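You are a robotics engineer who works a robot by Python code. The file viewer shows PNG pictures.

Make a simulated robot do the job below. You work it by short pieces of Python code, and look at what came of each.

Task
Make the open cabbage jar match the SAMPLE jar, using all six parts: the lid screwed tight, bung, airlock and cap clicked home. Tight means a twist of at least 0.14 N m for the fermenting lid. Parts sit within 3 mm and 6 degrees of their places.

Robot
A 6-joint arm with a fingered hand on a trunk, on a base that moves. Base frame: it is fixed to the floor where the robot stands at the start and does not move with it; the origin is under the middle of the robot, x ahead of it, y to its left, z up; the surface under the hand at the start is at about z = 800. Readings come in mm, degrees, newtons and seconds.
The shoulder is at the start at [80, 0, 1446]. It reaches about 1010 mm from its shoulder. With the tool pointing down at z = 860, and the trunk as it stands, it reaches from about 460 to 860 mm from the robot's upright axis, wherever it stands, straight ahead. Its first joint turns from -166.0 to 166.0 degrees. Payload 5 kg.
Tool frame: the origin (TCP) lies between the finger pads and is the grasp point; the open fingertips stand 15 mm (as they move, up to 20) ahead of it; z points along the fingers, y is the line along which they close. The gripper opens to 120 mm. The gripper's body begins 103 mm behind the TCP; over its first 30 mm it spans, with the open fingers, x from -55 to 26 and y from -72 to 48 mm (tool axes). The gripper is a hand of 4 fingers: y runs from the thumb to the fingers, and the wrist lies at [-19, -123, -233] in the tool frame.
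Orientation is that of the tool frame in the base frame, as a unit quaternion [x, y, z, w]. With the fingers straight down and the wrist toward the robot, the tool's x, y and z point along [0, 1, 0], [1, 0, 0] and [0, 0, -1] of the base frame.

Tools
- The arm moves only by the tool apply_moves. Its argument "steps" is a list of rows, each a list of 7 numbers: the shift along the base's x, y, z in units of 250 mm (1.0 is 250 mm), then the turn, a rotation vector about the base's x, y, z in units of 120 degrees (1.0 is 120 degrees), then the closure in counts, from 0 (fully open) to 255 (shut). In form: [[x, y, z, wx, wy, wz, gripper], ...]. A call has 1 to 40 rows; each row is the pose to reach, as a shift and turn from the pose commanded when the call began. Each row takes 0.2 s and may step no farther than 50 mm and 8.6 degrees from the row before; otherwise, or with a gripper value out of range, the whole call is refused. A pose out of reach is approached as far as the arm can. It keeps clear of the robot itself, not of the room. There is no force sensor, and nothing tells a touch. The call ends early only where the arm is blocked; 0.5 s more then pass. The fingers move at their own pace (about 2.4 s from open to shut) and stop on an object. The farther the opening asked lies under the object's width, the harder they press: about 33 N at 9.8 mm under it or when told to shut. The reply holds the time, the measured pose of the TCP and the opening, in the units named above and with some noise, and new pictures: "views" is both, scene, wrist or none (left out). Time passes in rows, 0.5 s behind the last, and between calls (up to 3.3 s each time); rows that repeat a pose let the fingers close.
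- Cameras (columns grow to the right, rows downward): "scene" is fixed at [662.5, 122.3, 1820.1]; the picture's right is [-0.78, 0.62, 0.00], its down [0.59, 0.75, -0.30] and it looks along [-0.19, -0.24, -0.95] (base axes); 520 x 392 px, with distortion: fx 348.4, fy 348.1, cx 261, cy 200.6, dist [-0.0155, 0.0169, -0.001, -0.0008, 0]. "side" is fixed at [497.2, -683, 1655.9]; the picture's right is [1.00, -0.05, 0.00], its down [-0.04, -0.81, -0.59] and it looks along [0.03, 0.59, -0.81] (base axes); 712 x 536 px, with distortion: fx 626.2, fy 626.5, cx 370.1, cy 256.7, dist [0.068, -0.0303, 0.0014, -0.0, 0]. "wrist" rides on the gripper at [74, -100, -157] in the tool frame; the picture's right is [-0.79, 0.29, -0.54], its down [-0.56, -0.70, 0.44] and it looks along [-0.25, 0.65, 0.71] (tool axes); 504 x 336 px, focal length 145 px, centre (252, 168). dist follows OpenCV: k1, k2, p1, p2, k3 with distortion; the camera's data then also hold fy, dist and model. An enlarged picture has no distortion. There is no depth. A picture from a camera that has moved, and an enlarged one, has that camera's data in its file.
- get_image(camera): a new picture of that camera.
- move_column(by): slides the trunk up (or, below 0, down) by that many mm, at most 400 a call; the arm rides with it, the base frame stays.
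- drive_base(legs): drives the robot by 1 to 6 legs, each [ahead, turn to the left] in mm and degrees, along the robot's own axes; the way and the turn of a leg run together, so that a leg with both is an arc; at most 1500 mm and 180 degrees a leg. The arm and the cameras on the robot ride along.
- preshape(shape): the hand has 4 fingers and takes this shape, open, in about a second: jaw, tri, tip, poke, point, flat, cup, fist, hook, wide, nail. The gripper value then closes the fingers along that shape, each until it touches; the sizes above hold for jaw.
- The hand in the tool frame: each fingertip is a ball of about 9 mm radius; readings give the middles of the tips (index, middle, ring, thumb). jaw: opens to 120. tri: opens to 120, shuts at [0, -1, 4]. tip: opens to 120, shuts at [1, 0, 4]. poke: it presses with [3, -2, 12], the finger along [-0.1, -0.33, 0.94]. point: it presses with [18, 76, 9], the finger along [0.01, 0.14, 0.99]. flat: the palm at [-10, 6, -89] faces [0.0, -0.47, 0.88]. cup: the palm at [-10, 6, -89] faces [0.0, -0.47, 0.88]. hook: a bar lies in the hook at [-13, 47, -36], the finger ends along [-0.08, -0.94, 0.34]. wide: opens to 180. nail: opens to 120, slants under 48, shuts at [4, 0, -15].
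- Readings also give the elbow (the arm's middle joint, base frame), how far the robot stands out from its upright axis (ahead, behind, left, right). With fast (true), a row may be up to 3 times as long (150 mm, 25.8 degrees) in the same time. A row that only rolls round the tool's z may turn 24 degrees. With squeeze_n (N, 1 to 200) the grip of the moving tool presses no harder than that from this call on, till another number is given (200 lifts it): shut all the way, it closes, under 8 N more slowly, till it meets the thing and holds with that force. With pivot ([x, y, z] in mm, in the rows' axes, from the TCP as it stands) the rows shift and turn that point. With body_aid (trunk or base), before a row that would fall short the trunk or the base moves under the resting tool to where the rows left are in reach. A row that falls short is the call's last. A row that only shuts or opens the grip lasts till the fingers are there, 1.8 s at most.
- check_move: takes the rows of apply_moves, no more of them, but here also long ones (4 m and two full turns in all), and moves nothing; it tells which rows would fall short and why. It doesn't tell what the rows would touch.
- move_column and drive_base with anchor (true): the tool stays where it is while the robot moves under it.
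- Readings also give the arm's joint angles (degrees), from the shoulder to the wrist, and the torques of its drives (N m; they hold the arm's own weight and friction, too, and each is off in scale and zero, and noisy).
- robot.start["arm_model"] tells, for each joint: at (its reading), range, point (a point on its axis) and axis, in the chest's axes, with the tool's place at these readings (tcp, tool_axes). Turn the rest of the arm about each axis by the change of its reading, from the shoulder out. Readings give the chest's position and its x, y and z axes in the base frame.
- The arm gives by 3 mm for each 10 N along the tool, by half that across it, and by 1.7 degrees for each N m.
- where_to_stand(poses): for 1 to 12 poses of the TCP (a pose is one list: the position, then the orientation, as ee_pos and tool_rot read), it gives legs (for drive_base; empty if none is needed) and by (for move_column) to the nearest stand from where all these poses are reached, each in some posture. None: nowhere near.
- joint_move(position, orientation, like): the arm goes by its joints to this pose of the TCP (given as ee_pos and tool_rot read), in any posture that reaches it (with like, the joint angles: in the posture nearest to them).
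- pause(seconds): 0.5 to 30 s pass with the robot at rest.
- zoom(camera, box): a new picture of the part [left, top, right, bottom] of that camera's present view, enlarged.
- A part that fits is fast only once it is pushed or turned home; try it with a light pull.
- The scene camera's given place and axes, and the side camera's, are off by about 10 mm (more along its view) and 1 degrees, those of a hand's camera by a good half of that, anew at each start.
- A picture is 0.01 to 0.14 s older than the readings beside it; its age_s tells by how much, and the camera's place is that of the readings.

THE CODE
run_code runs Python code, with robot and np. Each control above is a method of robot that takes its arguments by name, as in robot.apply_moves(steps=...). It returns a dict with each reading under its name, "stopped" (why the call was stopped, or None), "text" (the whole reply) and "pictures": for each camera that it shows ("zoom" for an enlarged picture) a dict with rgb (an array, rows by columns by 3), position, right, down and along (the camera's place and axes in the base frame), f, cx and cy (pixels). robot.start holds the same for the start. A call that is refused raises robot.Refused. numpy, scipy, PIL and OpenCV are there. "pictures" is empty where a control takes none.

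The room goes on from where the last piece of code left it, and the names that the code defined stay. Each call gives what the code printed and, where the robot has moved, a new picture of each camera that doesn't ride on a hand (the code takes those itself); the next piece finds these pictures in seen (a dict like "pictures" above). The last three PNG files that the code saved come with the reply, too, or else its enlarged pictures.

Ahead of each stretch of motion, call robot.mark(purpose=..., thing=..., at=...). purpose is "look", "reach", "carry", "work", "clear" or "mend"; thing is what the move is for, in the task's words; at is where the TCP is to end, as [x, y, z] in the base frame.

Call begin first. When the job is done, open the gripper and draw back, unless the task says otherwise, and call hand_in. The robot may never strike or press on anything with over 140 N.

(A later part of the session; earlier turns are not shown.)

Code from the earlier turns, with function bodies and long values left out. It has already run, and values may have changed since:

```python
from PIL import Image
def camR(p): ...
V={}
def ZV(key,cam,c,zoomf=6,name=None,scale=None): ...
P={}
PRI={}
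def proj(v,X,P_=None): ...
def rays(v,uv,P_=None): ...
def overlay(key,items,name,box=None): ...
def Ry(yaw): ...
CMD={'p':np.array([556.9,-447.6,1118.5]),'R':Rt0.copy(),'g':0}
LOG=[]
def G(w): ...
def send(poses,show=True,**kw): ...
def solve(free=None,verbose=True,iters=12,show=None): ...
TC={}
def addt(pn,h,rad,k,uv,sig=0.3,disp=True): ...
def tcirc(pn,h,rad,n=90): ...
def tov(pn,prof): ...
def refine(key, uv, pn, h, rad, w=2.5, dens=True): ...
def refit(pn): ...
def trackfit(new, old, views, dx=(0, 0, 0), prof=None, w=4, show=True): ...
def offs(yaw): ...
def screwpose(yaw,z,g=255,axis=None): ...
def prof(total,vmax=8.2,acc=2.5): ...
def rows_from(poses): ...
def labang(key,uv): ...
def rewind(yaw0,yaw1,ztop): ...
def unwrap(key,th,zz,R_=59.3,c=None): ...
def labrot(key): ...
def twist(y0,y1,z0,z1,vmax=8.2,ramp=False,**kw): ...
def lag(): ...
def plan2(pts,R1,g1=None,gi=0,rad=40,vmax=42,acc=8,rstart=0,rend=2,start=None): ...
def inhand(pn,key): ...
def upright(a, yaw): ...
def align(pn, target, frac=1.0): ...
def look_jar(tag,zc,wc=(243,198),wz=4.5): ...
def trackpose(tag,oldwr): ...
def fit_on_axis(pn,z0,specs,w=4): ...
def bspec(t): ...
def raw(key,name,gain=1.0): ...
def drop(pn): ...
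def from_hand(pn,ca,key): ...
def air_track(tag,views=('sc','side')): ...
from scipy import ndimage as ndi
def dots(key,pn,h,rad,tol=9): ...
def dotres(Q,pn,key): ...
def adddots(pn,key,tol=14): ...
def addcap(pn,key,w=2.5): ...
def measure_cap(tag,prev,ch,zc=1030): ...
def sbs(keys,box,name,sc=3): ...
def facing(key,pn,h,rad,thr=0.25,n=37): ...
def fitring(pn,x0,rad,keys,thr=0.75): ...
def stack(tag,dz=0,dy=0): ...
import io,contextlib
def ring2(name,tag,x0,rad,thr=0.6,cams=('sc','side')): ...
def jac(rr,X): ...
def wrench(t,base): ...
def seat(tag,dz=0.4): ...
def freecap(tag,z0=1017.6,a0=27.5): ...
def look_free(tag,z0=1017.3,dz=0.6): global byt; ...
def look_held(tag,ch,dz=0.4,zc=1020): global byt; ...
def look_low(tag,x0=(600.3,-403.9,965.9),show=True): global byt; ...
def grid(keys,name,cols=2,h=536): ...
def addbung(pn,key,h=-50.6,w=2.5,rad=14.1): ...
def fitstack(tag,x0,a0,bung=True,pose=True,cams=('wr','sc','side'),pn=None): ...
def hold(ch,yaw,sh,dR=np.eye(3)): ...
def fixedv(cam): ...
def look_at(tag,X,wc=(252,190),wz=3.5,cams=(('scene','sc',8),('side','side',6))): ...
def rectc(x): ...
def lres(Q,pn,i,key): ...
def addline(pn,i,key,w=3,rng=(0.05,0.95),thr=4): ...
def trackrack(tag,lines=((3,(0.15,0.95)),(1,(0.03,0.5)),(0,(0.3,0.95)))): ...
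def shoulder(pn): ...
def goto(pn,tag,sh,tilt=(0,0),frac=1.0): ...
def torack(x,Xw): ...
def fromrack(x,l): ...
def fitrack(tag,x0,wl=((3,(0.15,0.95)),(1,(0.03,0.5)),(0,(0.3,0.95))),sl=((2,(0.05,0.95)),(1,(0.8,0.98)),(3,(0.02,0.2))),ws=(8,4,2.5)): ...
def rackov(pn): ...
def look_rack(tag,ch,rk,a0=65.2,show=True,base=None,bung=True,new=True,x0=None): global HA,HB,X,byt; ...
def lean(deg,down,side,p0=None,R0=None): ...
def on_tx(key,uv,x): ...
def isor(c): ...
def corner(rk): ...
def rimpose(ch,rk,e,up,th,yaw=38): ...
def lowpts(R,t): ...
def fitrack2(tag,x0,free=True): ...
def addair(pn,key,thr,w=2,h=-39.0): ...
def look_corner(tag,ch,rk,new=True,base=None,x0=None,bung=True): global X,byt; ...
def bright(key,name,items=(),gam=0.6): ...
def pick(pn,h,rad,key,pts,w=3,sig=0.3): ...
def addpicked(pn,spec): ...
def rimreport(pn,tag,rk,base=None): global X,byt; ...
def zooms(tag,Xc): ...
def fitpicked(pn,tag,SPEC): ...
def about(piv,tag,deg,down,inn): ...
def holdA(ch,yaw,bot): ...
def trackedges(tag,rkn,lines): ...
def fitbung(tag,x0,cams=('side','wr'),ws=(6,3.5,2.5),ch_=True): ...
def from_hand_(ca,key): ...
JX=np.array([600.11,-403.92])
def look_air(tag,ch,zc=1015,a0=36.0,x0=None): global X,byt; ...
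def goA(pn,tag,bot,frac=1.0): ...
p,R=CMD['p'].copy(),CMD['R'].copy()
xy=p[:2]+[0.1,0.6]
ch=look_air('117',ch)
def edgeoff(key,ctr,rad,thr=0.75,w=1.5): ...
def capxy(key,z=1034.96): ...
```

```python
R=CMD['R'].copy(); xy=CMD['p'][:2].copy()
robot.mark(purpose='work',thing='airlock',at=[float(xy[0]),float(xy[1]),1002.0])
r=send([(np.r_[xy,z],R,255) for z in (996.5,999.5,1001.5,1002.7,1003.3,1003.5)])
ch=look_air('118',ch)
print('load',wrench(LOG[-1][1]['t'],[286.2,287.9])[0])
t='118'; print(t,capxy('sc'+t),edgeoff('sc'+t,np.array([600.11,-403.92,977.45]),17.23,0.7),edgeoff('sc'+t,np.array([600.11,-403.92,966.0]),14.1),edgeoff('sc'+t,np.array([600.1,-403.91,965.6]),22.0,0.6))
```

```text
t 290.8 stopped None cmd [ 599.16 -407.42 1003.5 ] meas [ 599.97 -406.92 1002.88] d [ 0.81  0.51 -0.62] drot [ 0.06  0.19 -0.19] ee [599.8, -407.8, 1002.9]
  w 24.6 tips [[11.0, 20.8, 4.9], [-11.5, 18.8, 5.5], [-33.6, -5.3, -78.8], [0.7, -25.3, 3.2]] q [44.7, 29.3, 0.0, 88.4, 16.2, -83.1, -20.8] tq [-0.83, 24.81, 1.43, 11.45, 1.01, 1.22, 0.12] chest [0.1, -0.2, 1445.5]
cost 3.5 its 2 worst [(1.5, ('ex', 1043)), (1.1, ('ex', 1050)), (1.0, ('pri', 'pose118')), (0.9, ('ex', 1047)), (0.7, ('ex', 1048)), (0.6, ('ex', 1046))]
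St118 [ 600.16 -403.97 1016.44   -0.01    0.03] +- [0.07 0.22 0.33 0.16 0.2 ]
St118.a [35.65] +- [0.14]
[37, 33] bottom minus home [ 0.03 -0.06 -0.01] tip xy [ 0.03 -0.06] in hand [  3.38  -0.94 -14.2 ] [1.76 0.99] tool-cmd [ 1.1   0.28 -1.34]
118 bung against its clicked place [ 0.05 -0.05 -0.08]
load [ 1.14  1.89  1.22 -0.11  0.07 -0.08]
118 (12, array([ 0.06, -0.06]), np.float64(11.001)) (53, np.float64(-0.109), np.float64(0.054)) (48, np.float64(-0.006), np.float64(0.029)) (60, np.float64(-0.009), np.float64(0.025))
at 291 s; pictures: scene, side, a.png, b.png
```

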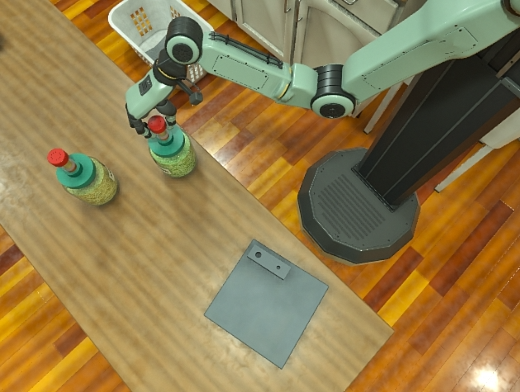

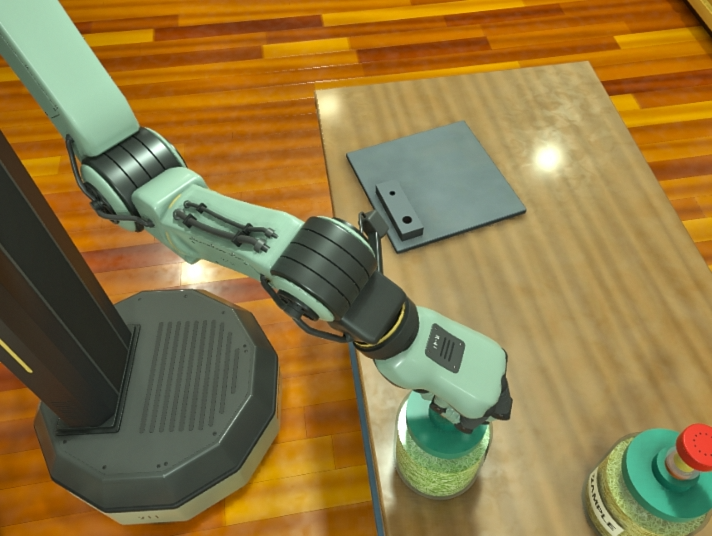

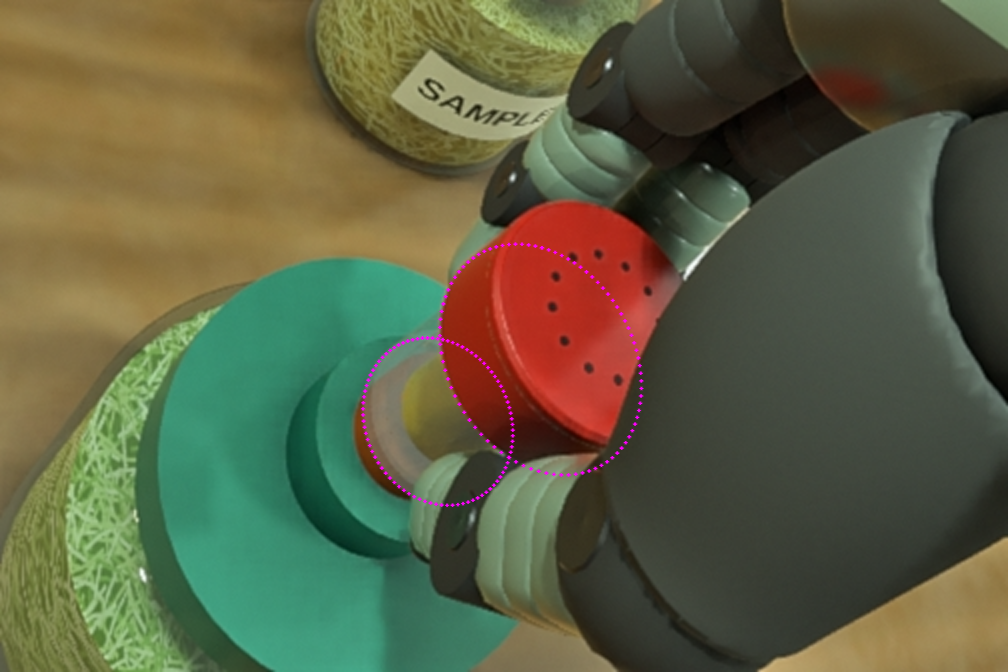

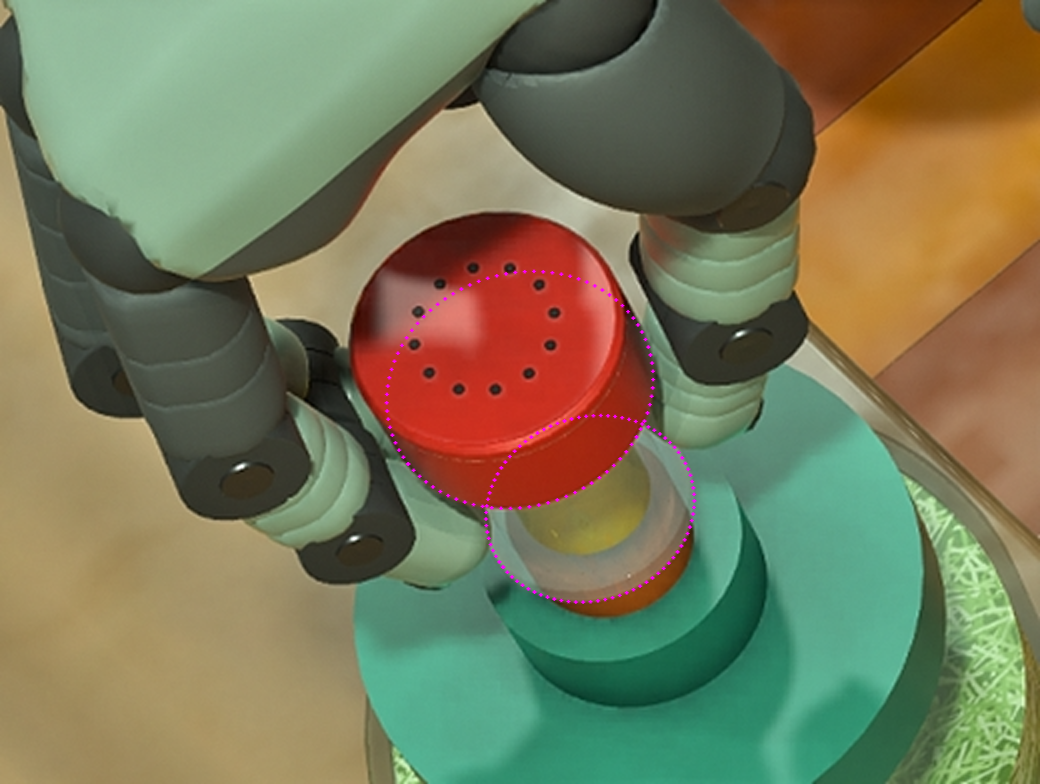

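```python
p,R=CMD['p'].copy(),CMD['R'].copy(); pN=np.array([p[0]-0.2,p[1]-0.4,1002.0]); gO=G(62); pE=np.array([590,-250,1130.])
robot.mark(purpose='clear',thing='airlock',at=[float(x) for x in pE])
ps=[(pN,R,255),(pN,R,gO)]+plan2([np.r_[pN[:2]+[0.5,1.5],1095],pE],Ry(-12),rad=35,vmax=34,acc=6,rstart=5,rend=1,start=(pN,R,gO))
for q in ps: print(q[0],q[2])
r=send(ps)
with contextlib.redirect_stdout(io.StringIO()):
    for cam,nm,zf in (('scene','sc',8),('side','side',6)):
        ZV(nm+'119',cam,proj(fixedv(cam),np.r_[JX,995])[0],zf); ZV(nm+'119s',cam,proj(fixedv(cam),np.array([840,-480,985.]))[0],zf)
seat('119',0); t='119'
print(t,capxy('sc'+t),edgeoff('sc'+t,np.array([600.11,-403.92,977.45]),17.23,0.7),edgeoff('sc'+t,np.array([600.11,-403.92,966.0]),14.1),edgeoff('sc'+t,np.array([600.1,-403.91,965.6]),22.0,0.6))
grid(['side119','side119s','sc119','sc119s'],'a.png')
```

```text
[ 598.96 -407.82 1002.  ] 255
[ 598.96 -407.82 1002.  ] 123.24999999999999
[ 598.98 -407.78 1004.92] 123.24999999999999
[ 599.02 -407.64 1013.69] 123.24999999999999
[ 599.1  -407.4  1028.31] 123.24999999999999
[ 599.21 -407.07 1048.78] 123.24999999999999
[ 599.24 -404.78 1074.9 ] 123.24999999999999
[ 598.14 -384.65 1098.42] 123.24999999999999
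[ 596.19 -352.36 1107.08] 123.24999999999999
[ 594.31 -321.21 1114.06] 123.24999999999999
[ 592.76 -295.58 1119.8 ] 123.24999999999999
[ 591.55 -275.64 1124.26] 123.24999999999999
[ 590.69 -261.39 1127.45] 123.24999999999999
[ 590.17 -252.85 1129.36] 123.24999999999999
[ 590. -250. 1130.] 123.24999999999999
t 295.2 stopped None cmd [ 590. -250. 1130.] meas [ 590.41 -249.39 1131.07] d [0.41 0.61 1.07] drot [ 0.14 -0.14 -0.01] ee [591.4, -250.4, 1132.5]
  w 61.1 tips [[10.3, 39.4, 5.5], [-11.1, 40.0, 4.6], [-33.6, -7.3, -64.5], [-0.7, -41.8, 2.9]] q [32.3, 28.8, 0.0, 116.3, 12.9, -109.3, -12.0] tq [0.61, 21.58, 1.57, 8.07, 0.32, 1.12, 0.01] chest [-0.0, 0.2, 1445.5]
119 bung against its clicked place [ 0.08  0.11 -0.33]
Traceback (most recent call last):
  File "code200", line 10, in <module>
    print(t,capxy('sc'+t),edgeoff('sc'+t,np.array([600.11,-403.92,977.45]),17.23,0.7),edgeoff('sc'+t,np.array([600.11,-403.92,966.0]),14.1),edgeoff('sc'+t,np.array([600.1,-403.91,965.6]),22.0,0.6))
            ~~~~~^^^^^^^^
  File "code198", line 3, in capxy
    o,d=rays(V[key],D); Xh=(o+d*((z-o[2])/d[:,2])[:,None])[:,:2]
        ~~~~^^^^^^^^^^
  File "code10", line 38, in rays
    d=np.stack([(uv[:,0]-v['cx'])/v['f'],(uv[:,1]-v['cy'])/v['f'],np.ones(len(uv))],1)@R.T
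                 ~~^^^^^
IndexError: index 0 is out of bounds for axis 1 with size 0
at 295 s; pictures: scene, side, 1195_zoom.png, 1197_zoom.png, 1199_zoom.png
```

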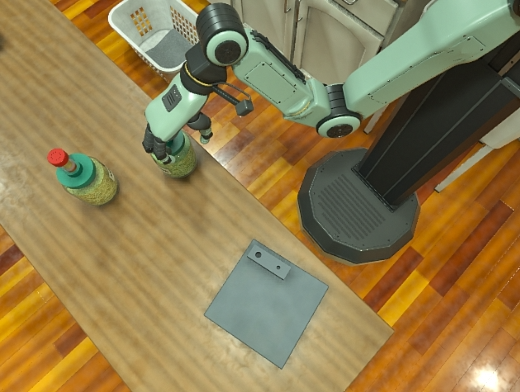

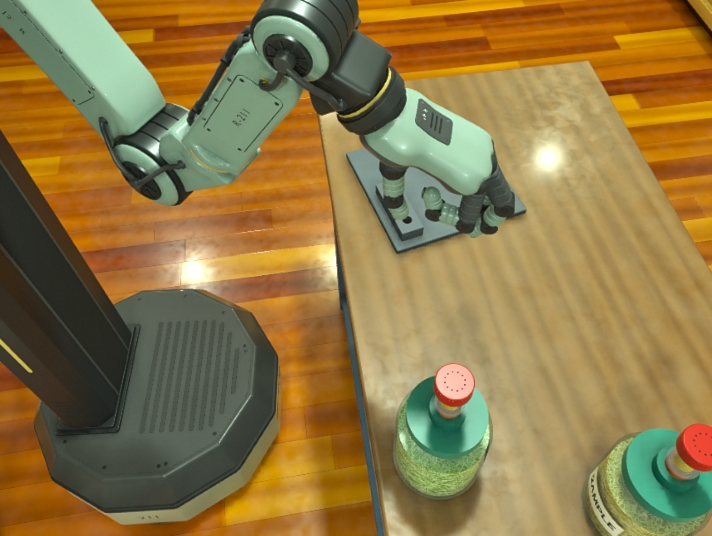

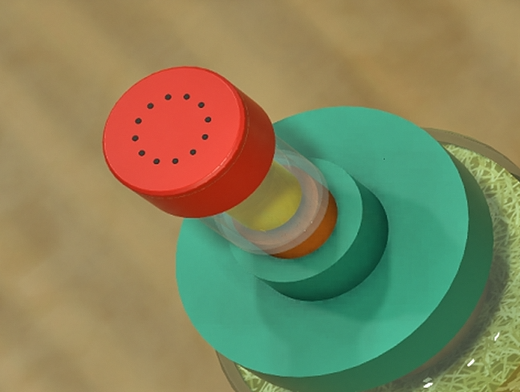

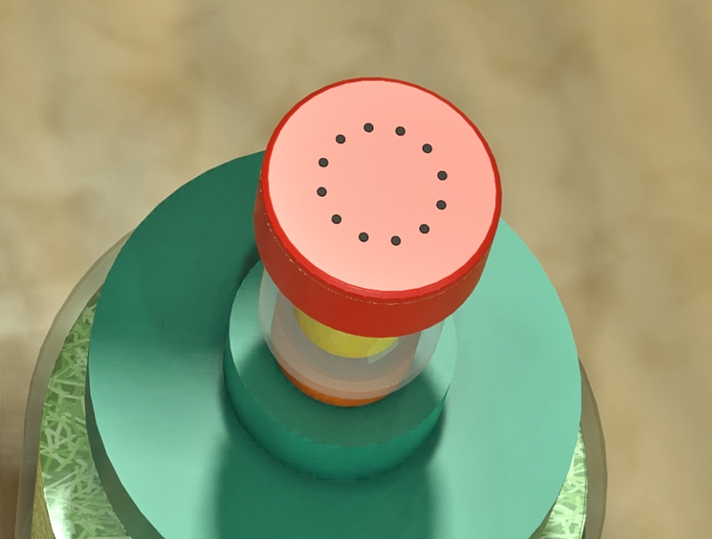

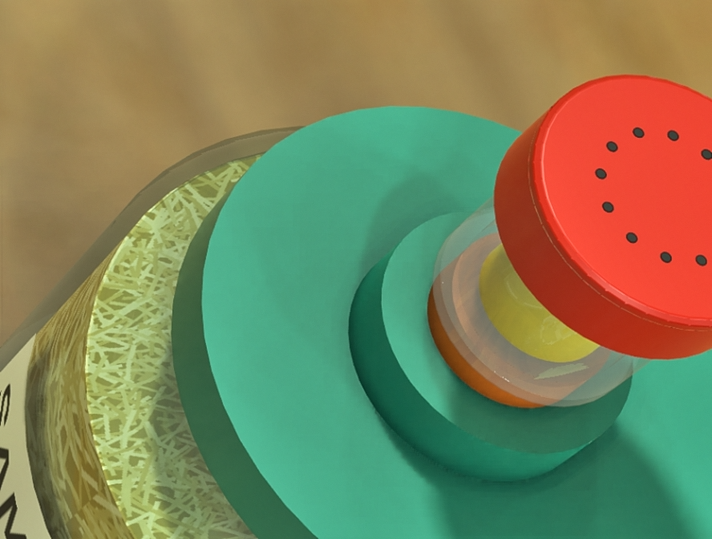

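```python
for t in ('35j','43j','50j','54','57','70','82','114j','119'):
    k='side'+t; print(t,'bung',edgeoff(k,np.array([600.11,-403.92,966.0]),14.1),'boss',edgeoff(k,np.array([600.1,-403.91,965.6]),22.0,0.6),'air',edgeoff(k,np.array([600.11,-403.92,977.45]),17.23,0.8))
P['tmp']=np.array([600.1,-403.92,1016.4,0,0.]); v=V['side119']; im=np.asarray(v['rgb']).astype(float)
lab,n=ndi.label((im.sum(2)<330)&(ndi.median_filter(im[:,:,0],25)>200)); D=np.array([ndi.center_of_mass(lab==i)[::-1] for i in range(1,n+1) if 25<(lab==i).sum()<140])
o,d_=rays(v,D); Xh=(o+d_*((1034.96-o[2])/d_[:,2])[:,None])[:,:2]; Xh=Xh[np.abs(np.linalg.norm(Xh-JX,axis=1)-11)<1]; print('cap centre',len(Xh),Xh.mean(0)-JX)
# float: scene picture from just before letting go, side picture of now
P['Fl119']=np.array([600.1,-403.9,982.1,0,0.]); PRI['Fl119']=(P['Fl119'].copy(),np.array([3,3,1,0.2,0.2]))
for w in (7,4,2.5):
    for k,thr in (('sc118',0.35),('side119',0.6)):
        uv=refine(k,facing(k,'Fl119',0,11,thr,37),'Fl119',0,11.0,w=w)
        if len(uv)>=3: addt('Fl119',0,11.0,k,uv,0.3,disp=False)
    solve(free={'Fl119'},verbose=w<3)
print('float off axis',P['Fl119'][:2]-JX)
overlay('side119',tov('Fl119',[(0,11)]),'b.png'); overlay('sc118',tov('Fl119',[(0,11)]),'c.png')
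w=robot.get_image(camera='wrist')['pictures']['wrist']; wv=dict(w); wv.update(cam='wrist',R=camR(w),o=np.array(w['position'],float)); print(proj(wv,np.r_[JX,980])[0])
ZV('wr119','wrist',proj(wv,np.r_[JX,960])[0],4); raw('wr119','a.png')
```

```text
35j bung (45, np.float64(-0.061), np.float64(0.014)) boss (57, np.float64(-0.042), np.float64(0.018)) air (2, np.float64(0.011), np.float64(0.041))
43j bung (45, np.float64(-0.067), np.float64(0.013)) boss (57, np.float64(-0.043), np.float64(0.019)) air (41, np.float64(-0.058), np.float64(0.032))
50j bung (45, np.float64(-0.002), np.float64(0.015)) boss (57, np.float64(0.014), np.float64(0.046)) air (42, np.float64(0.012), np.float64(0.029))
54 bung (45, np.float64(0.019), np.float64(0.017)) boss (48, np.float64(0.017), np.float64(0.045)) air (41, np.float64(0.021), np.float64(0.027))
57 bung (45, np.float64(0.031), np.float64(0.014)) boss (54, np.float64(0.017), np.float64(0.032)) air (42, np.float64(0.043), np.float64(0.027))
70 bung (24, np.float64(-0.157), np.float64(0.026)) boss (47, np.float64(0.011), np.float64(0.033)) air (24, np.float64(-0.173), np.float64(0.03))
82 bung (2, np.float64(-0.211), np.float64(0.027)) boss (49, np.float64(0.012), np.float64(0.039)) air (5, np.float64(0.012), np.float64(0.129))
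114j bung (45, np.float64(0.013), np.float64(0.017)) boss (57, np.float64(0.05), np.float64(0.02)) air (4, np.float64(0.074), np.float64(0.092))
119 bung (45, np.float64(0.029), np.float64(0.017)) boss (51, np.float64(0.03), np.float64(0.046)) air (42, np.float64(0.036), np.float64(0.024))
cap centre 12 [0.03 0.18]
cost 0.7 its 2 worst [(1.1, ('ex', 1060)), (0.3, ('ex', 1059)), (0.1, ('pri', 'Fl119'))]
cost 0.1 its 2 worst [(0.3, ('ex', 1059)), (0.2, ('ex', 1060)), (0.1, ('pri', 'Fl119'))]
cost 0.1 its 1 worst [(0.3, ('ex', 1059)), (0.1, ('ex', 1060)), (0.1, ('pri', 'Fl119'))]
Fl119 [ 599.89 -403.84  982.03   -0.     -0.  ] +- [0.16 0.12 0.22 0.2  0.2 ]
float off axis [-0.22  0.08]
[270.51 232.05]
at 295 s; pictures: b.png, c.png, a.png
```

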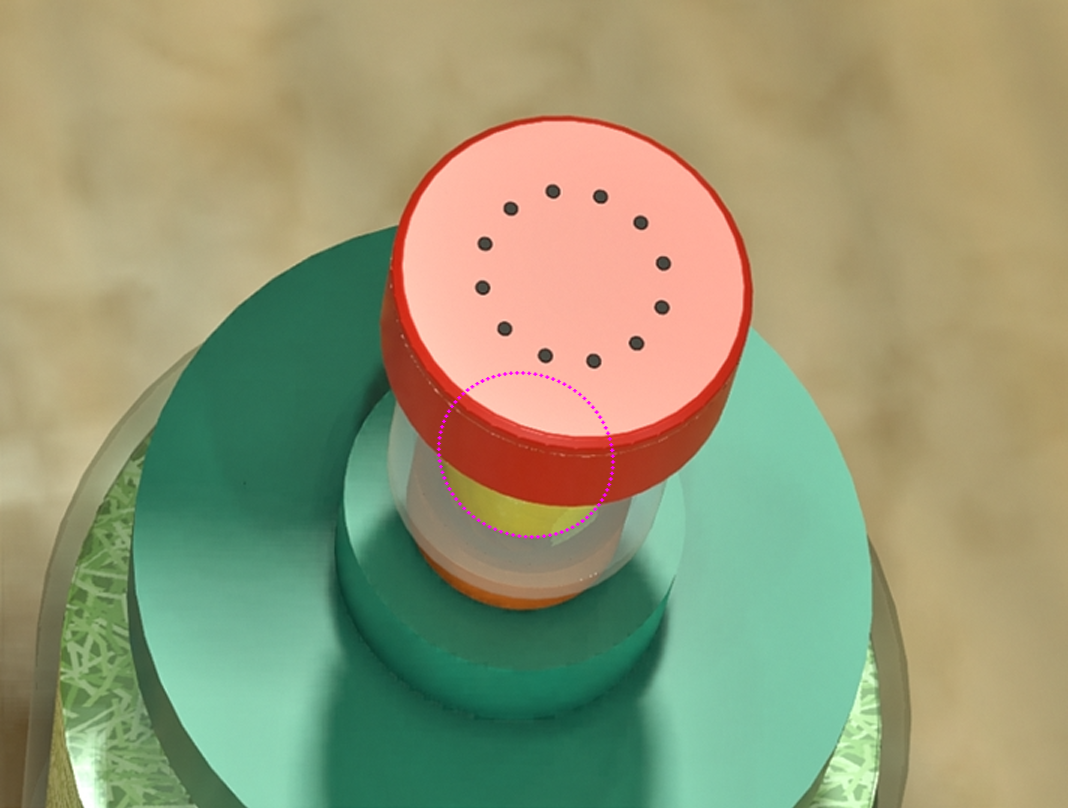

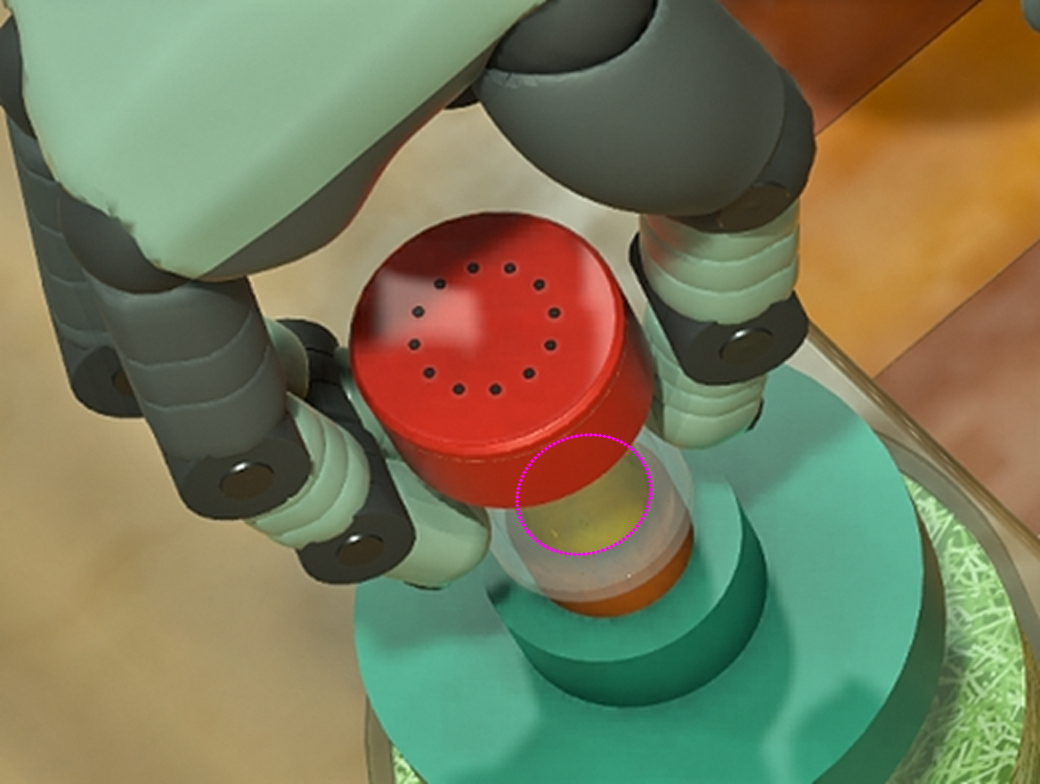

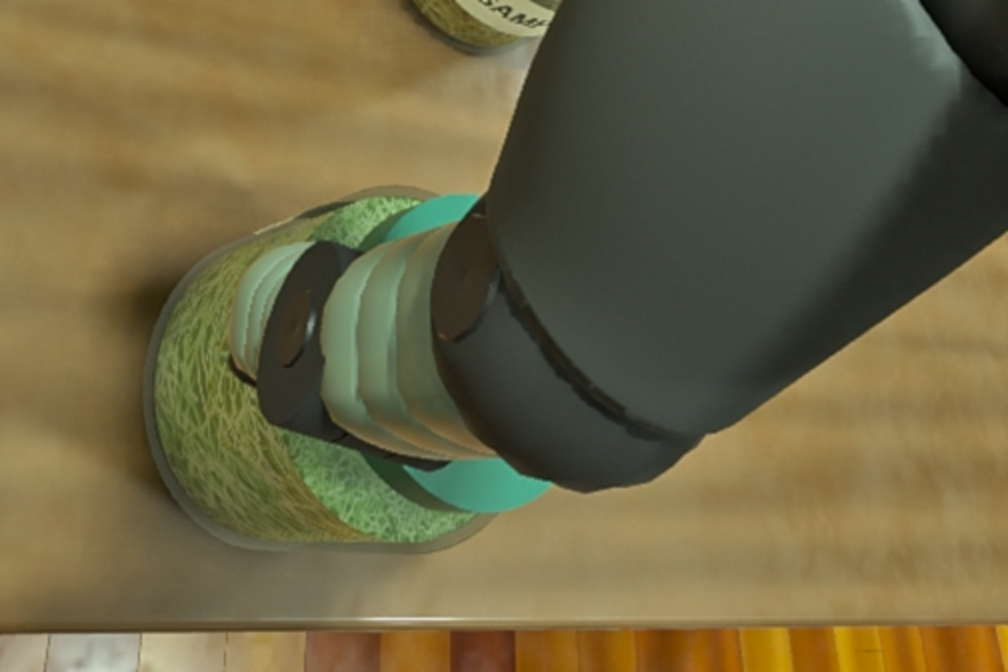

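```python
for t in ('70','90','119'):
    k='side'+t; print(t,'cap rim',edgeoff(k,np.array([600.11,-403.92,1016.4]),21.15,0.75,2.5),'air rim',edgeoff(k,np.array([600.11,-403.92,977.45]),17.23,0.8,2.5))
a=np.asarray(robot.start['pictures']['side']['rgb']).astype(np.uint8); b=np.asarray(robot.get_image(camera='side')['pictures']['side']['rgb']).astype(np.uint8)
Image.fromarray(np.concatenate([a,b],1)).save('a.png')
```

```text
70 cap rim (45, np.float64(-0.277), np.float64(0.067)) air rim (41, np.float64(-0.219), np.float64(0.044))
90 cap rim (45, np.float64(-0.122), np.float64(0.037)) air rim (41, np.float64(0.019), np.float64(0.025))
119 cap rim (45, np.float64(-0.029), np.float64(0.026)) air rim (41, np.float64(0.035), np.float64(0.024))
at 295 s; pictures: a.png
```

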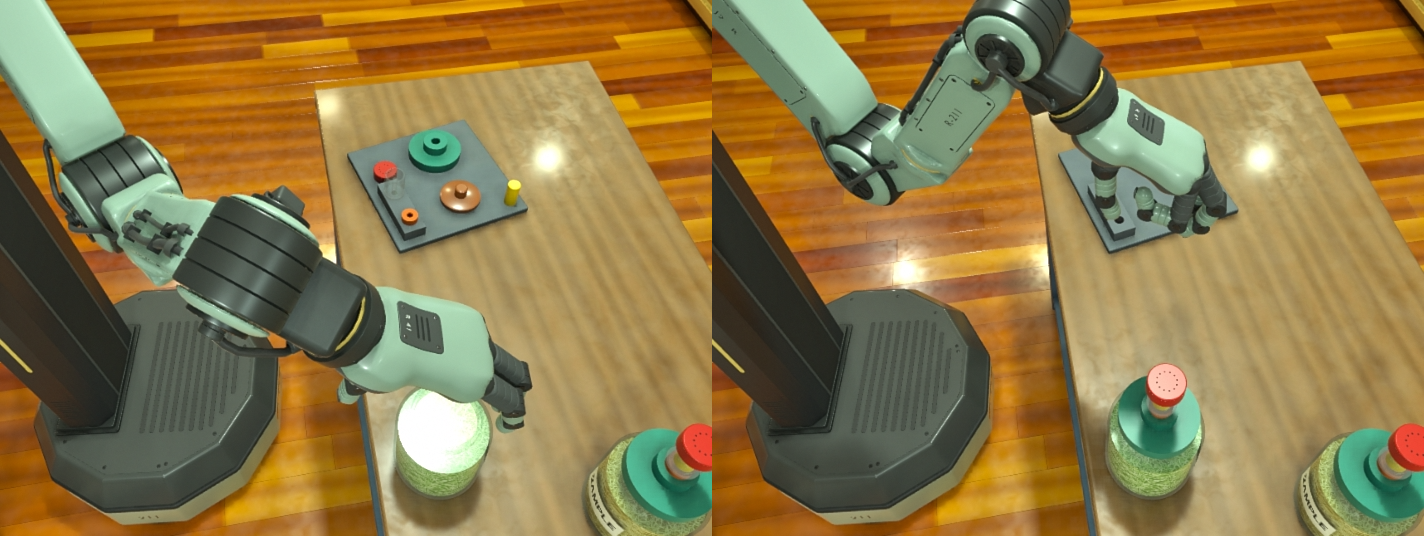

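Request:
hand_in()

```text
Handed in.
```

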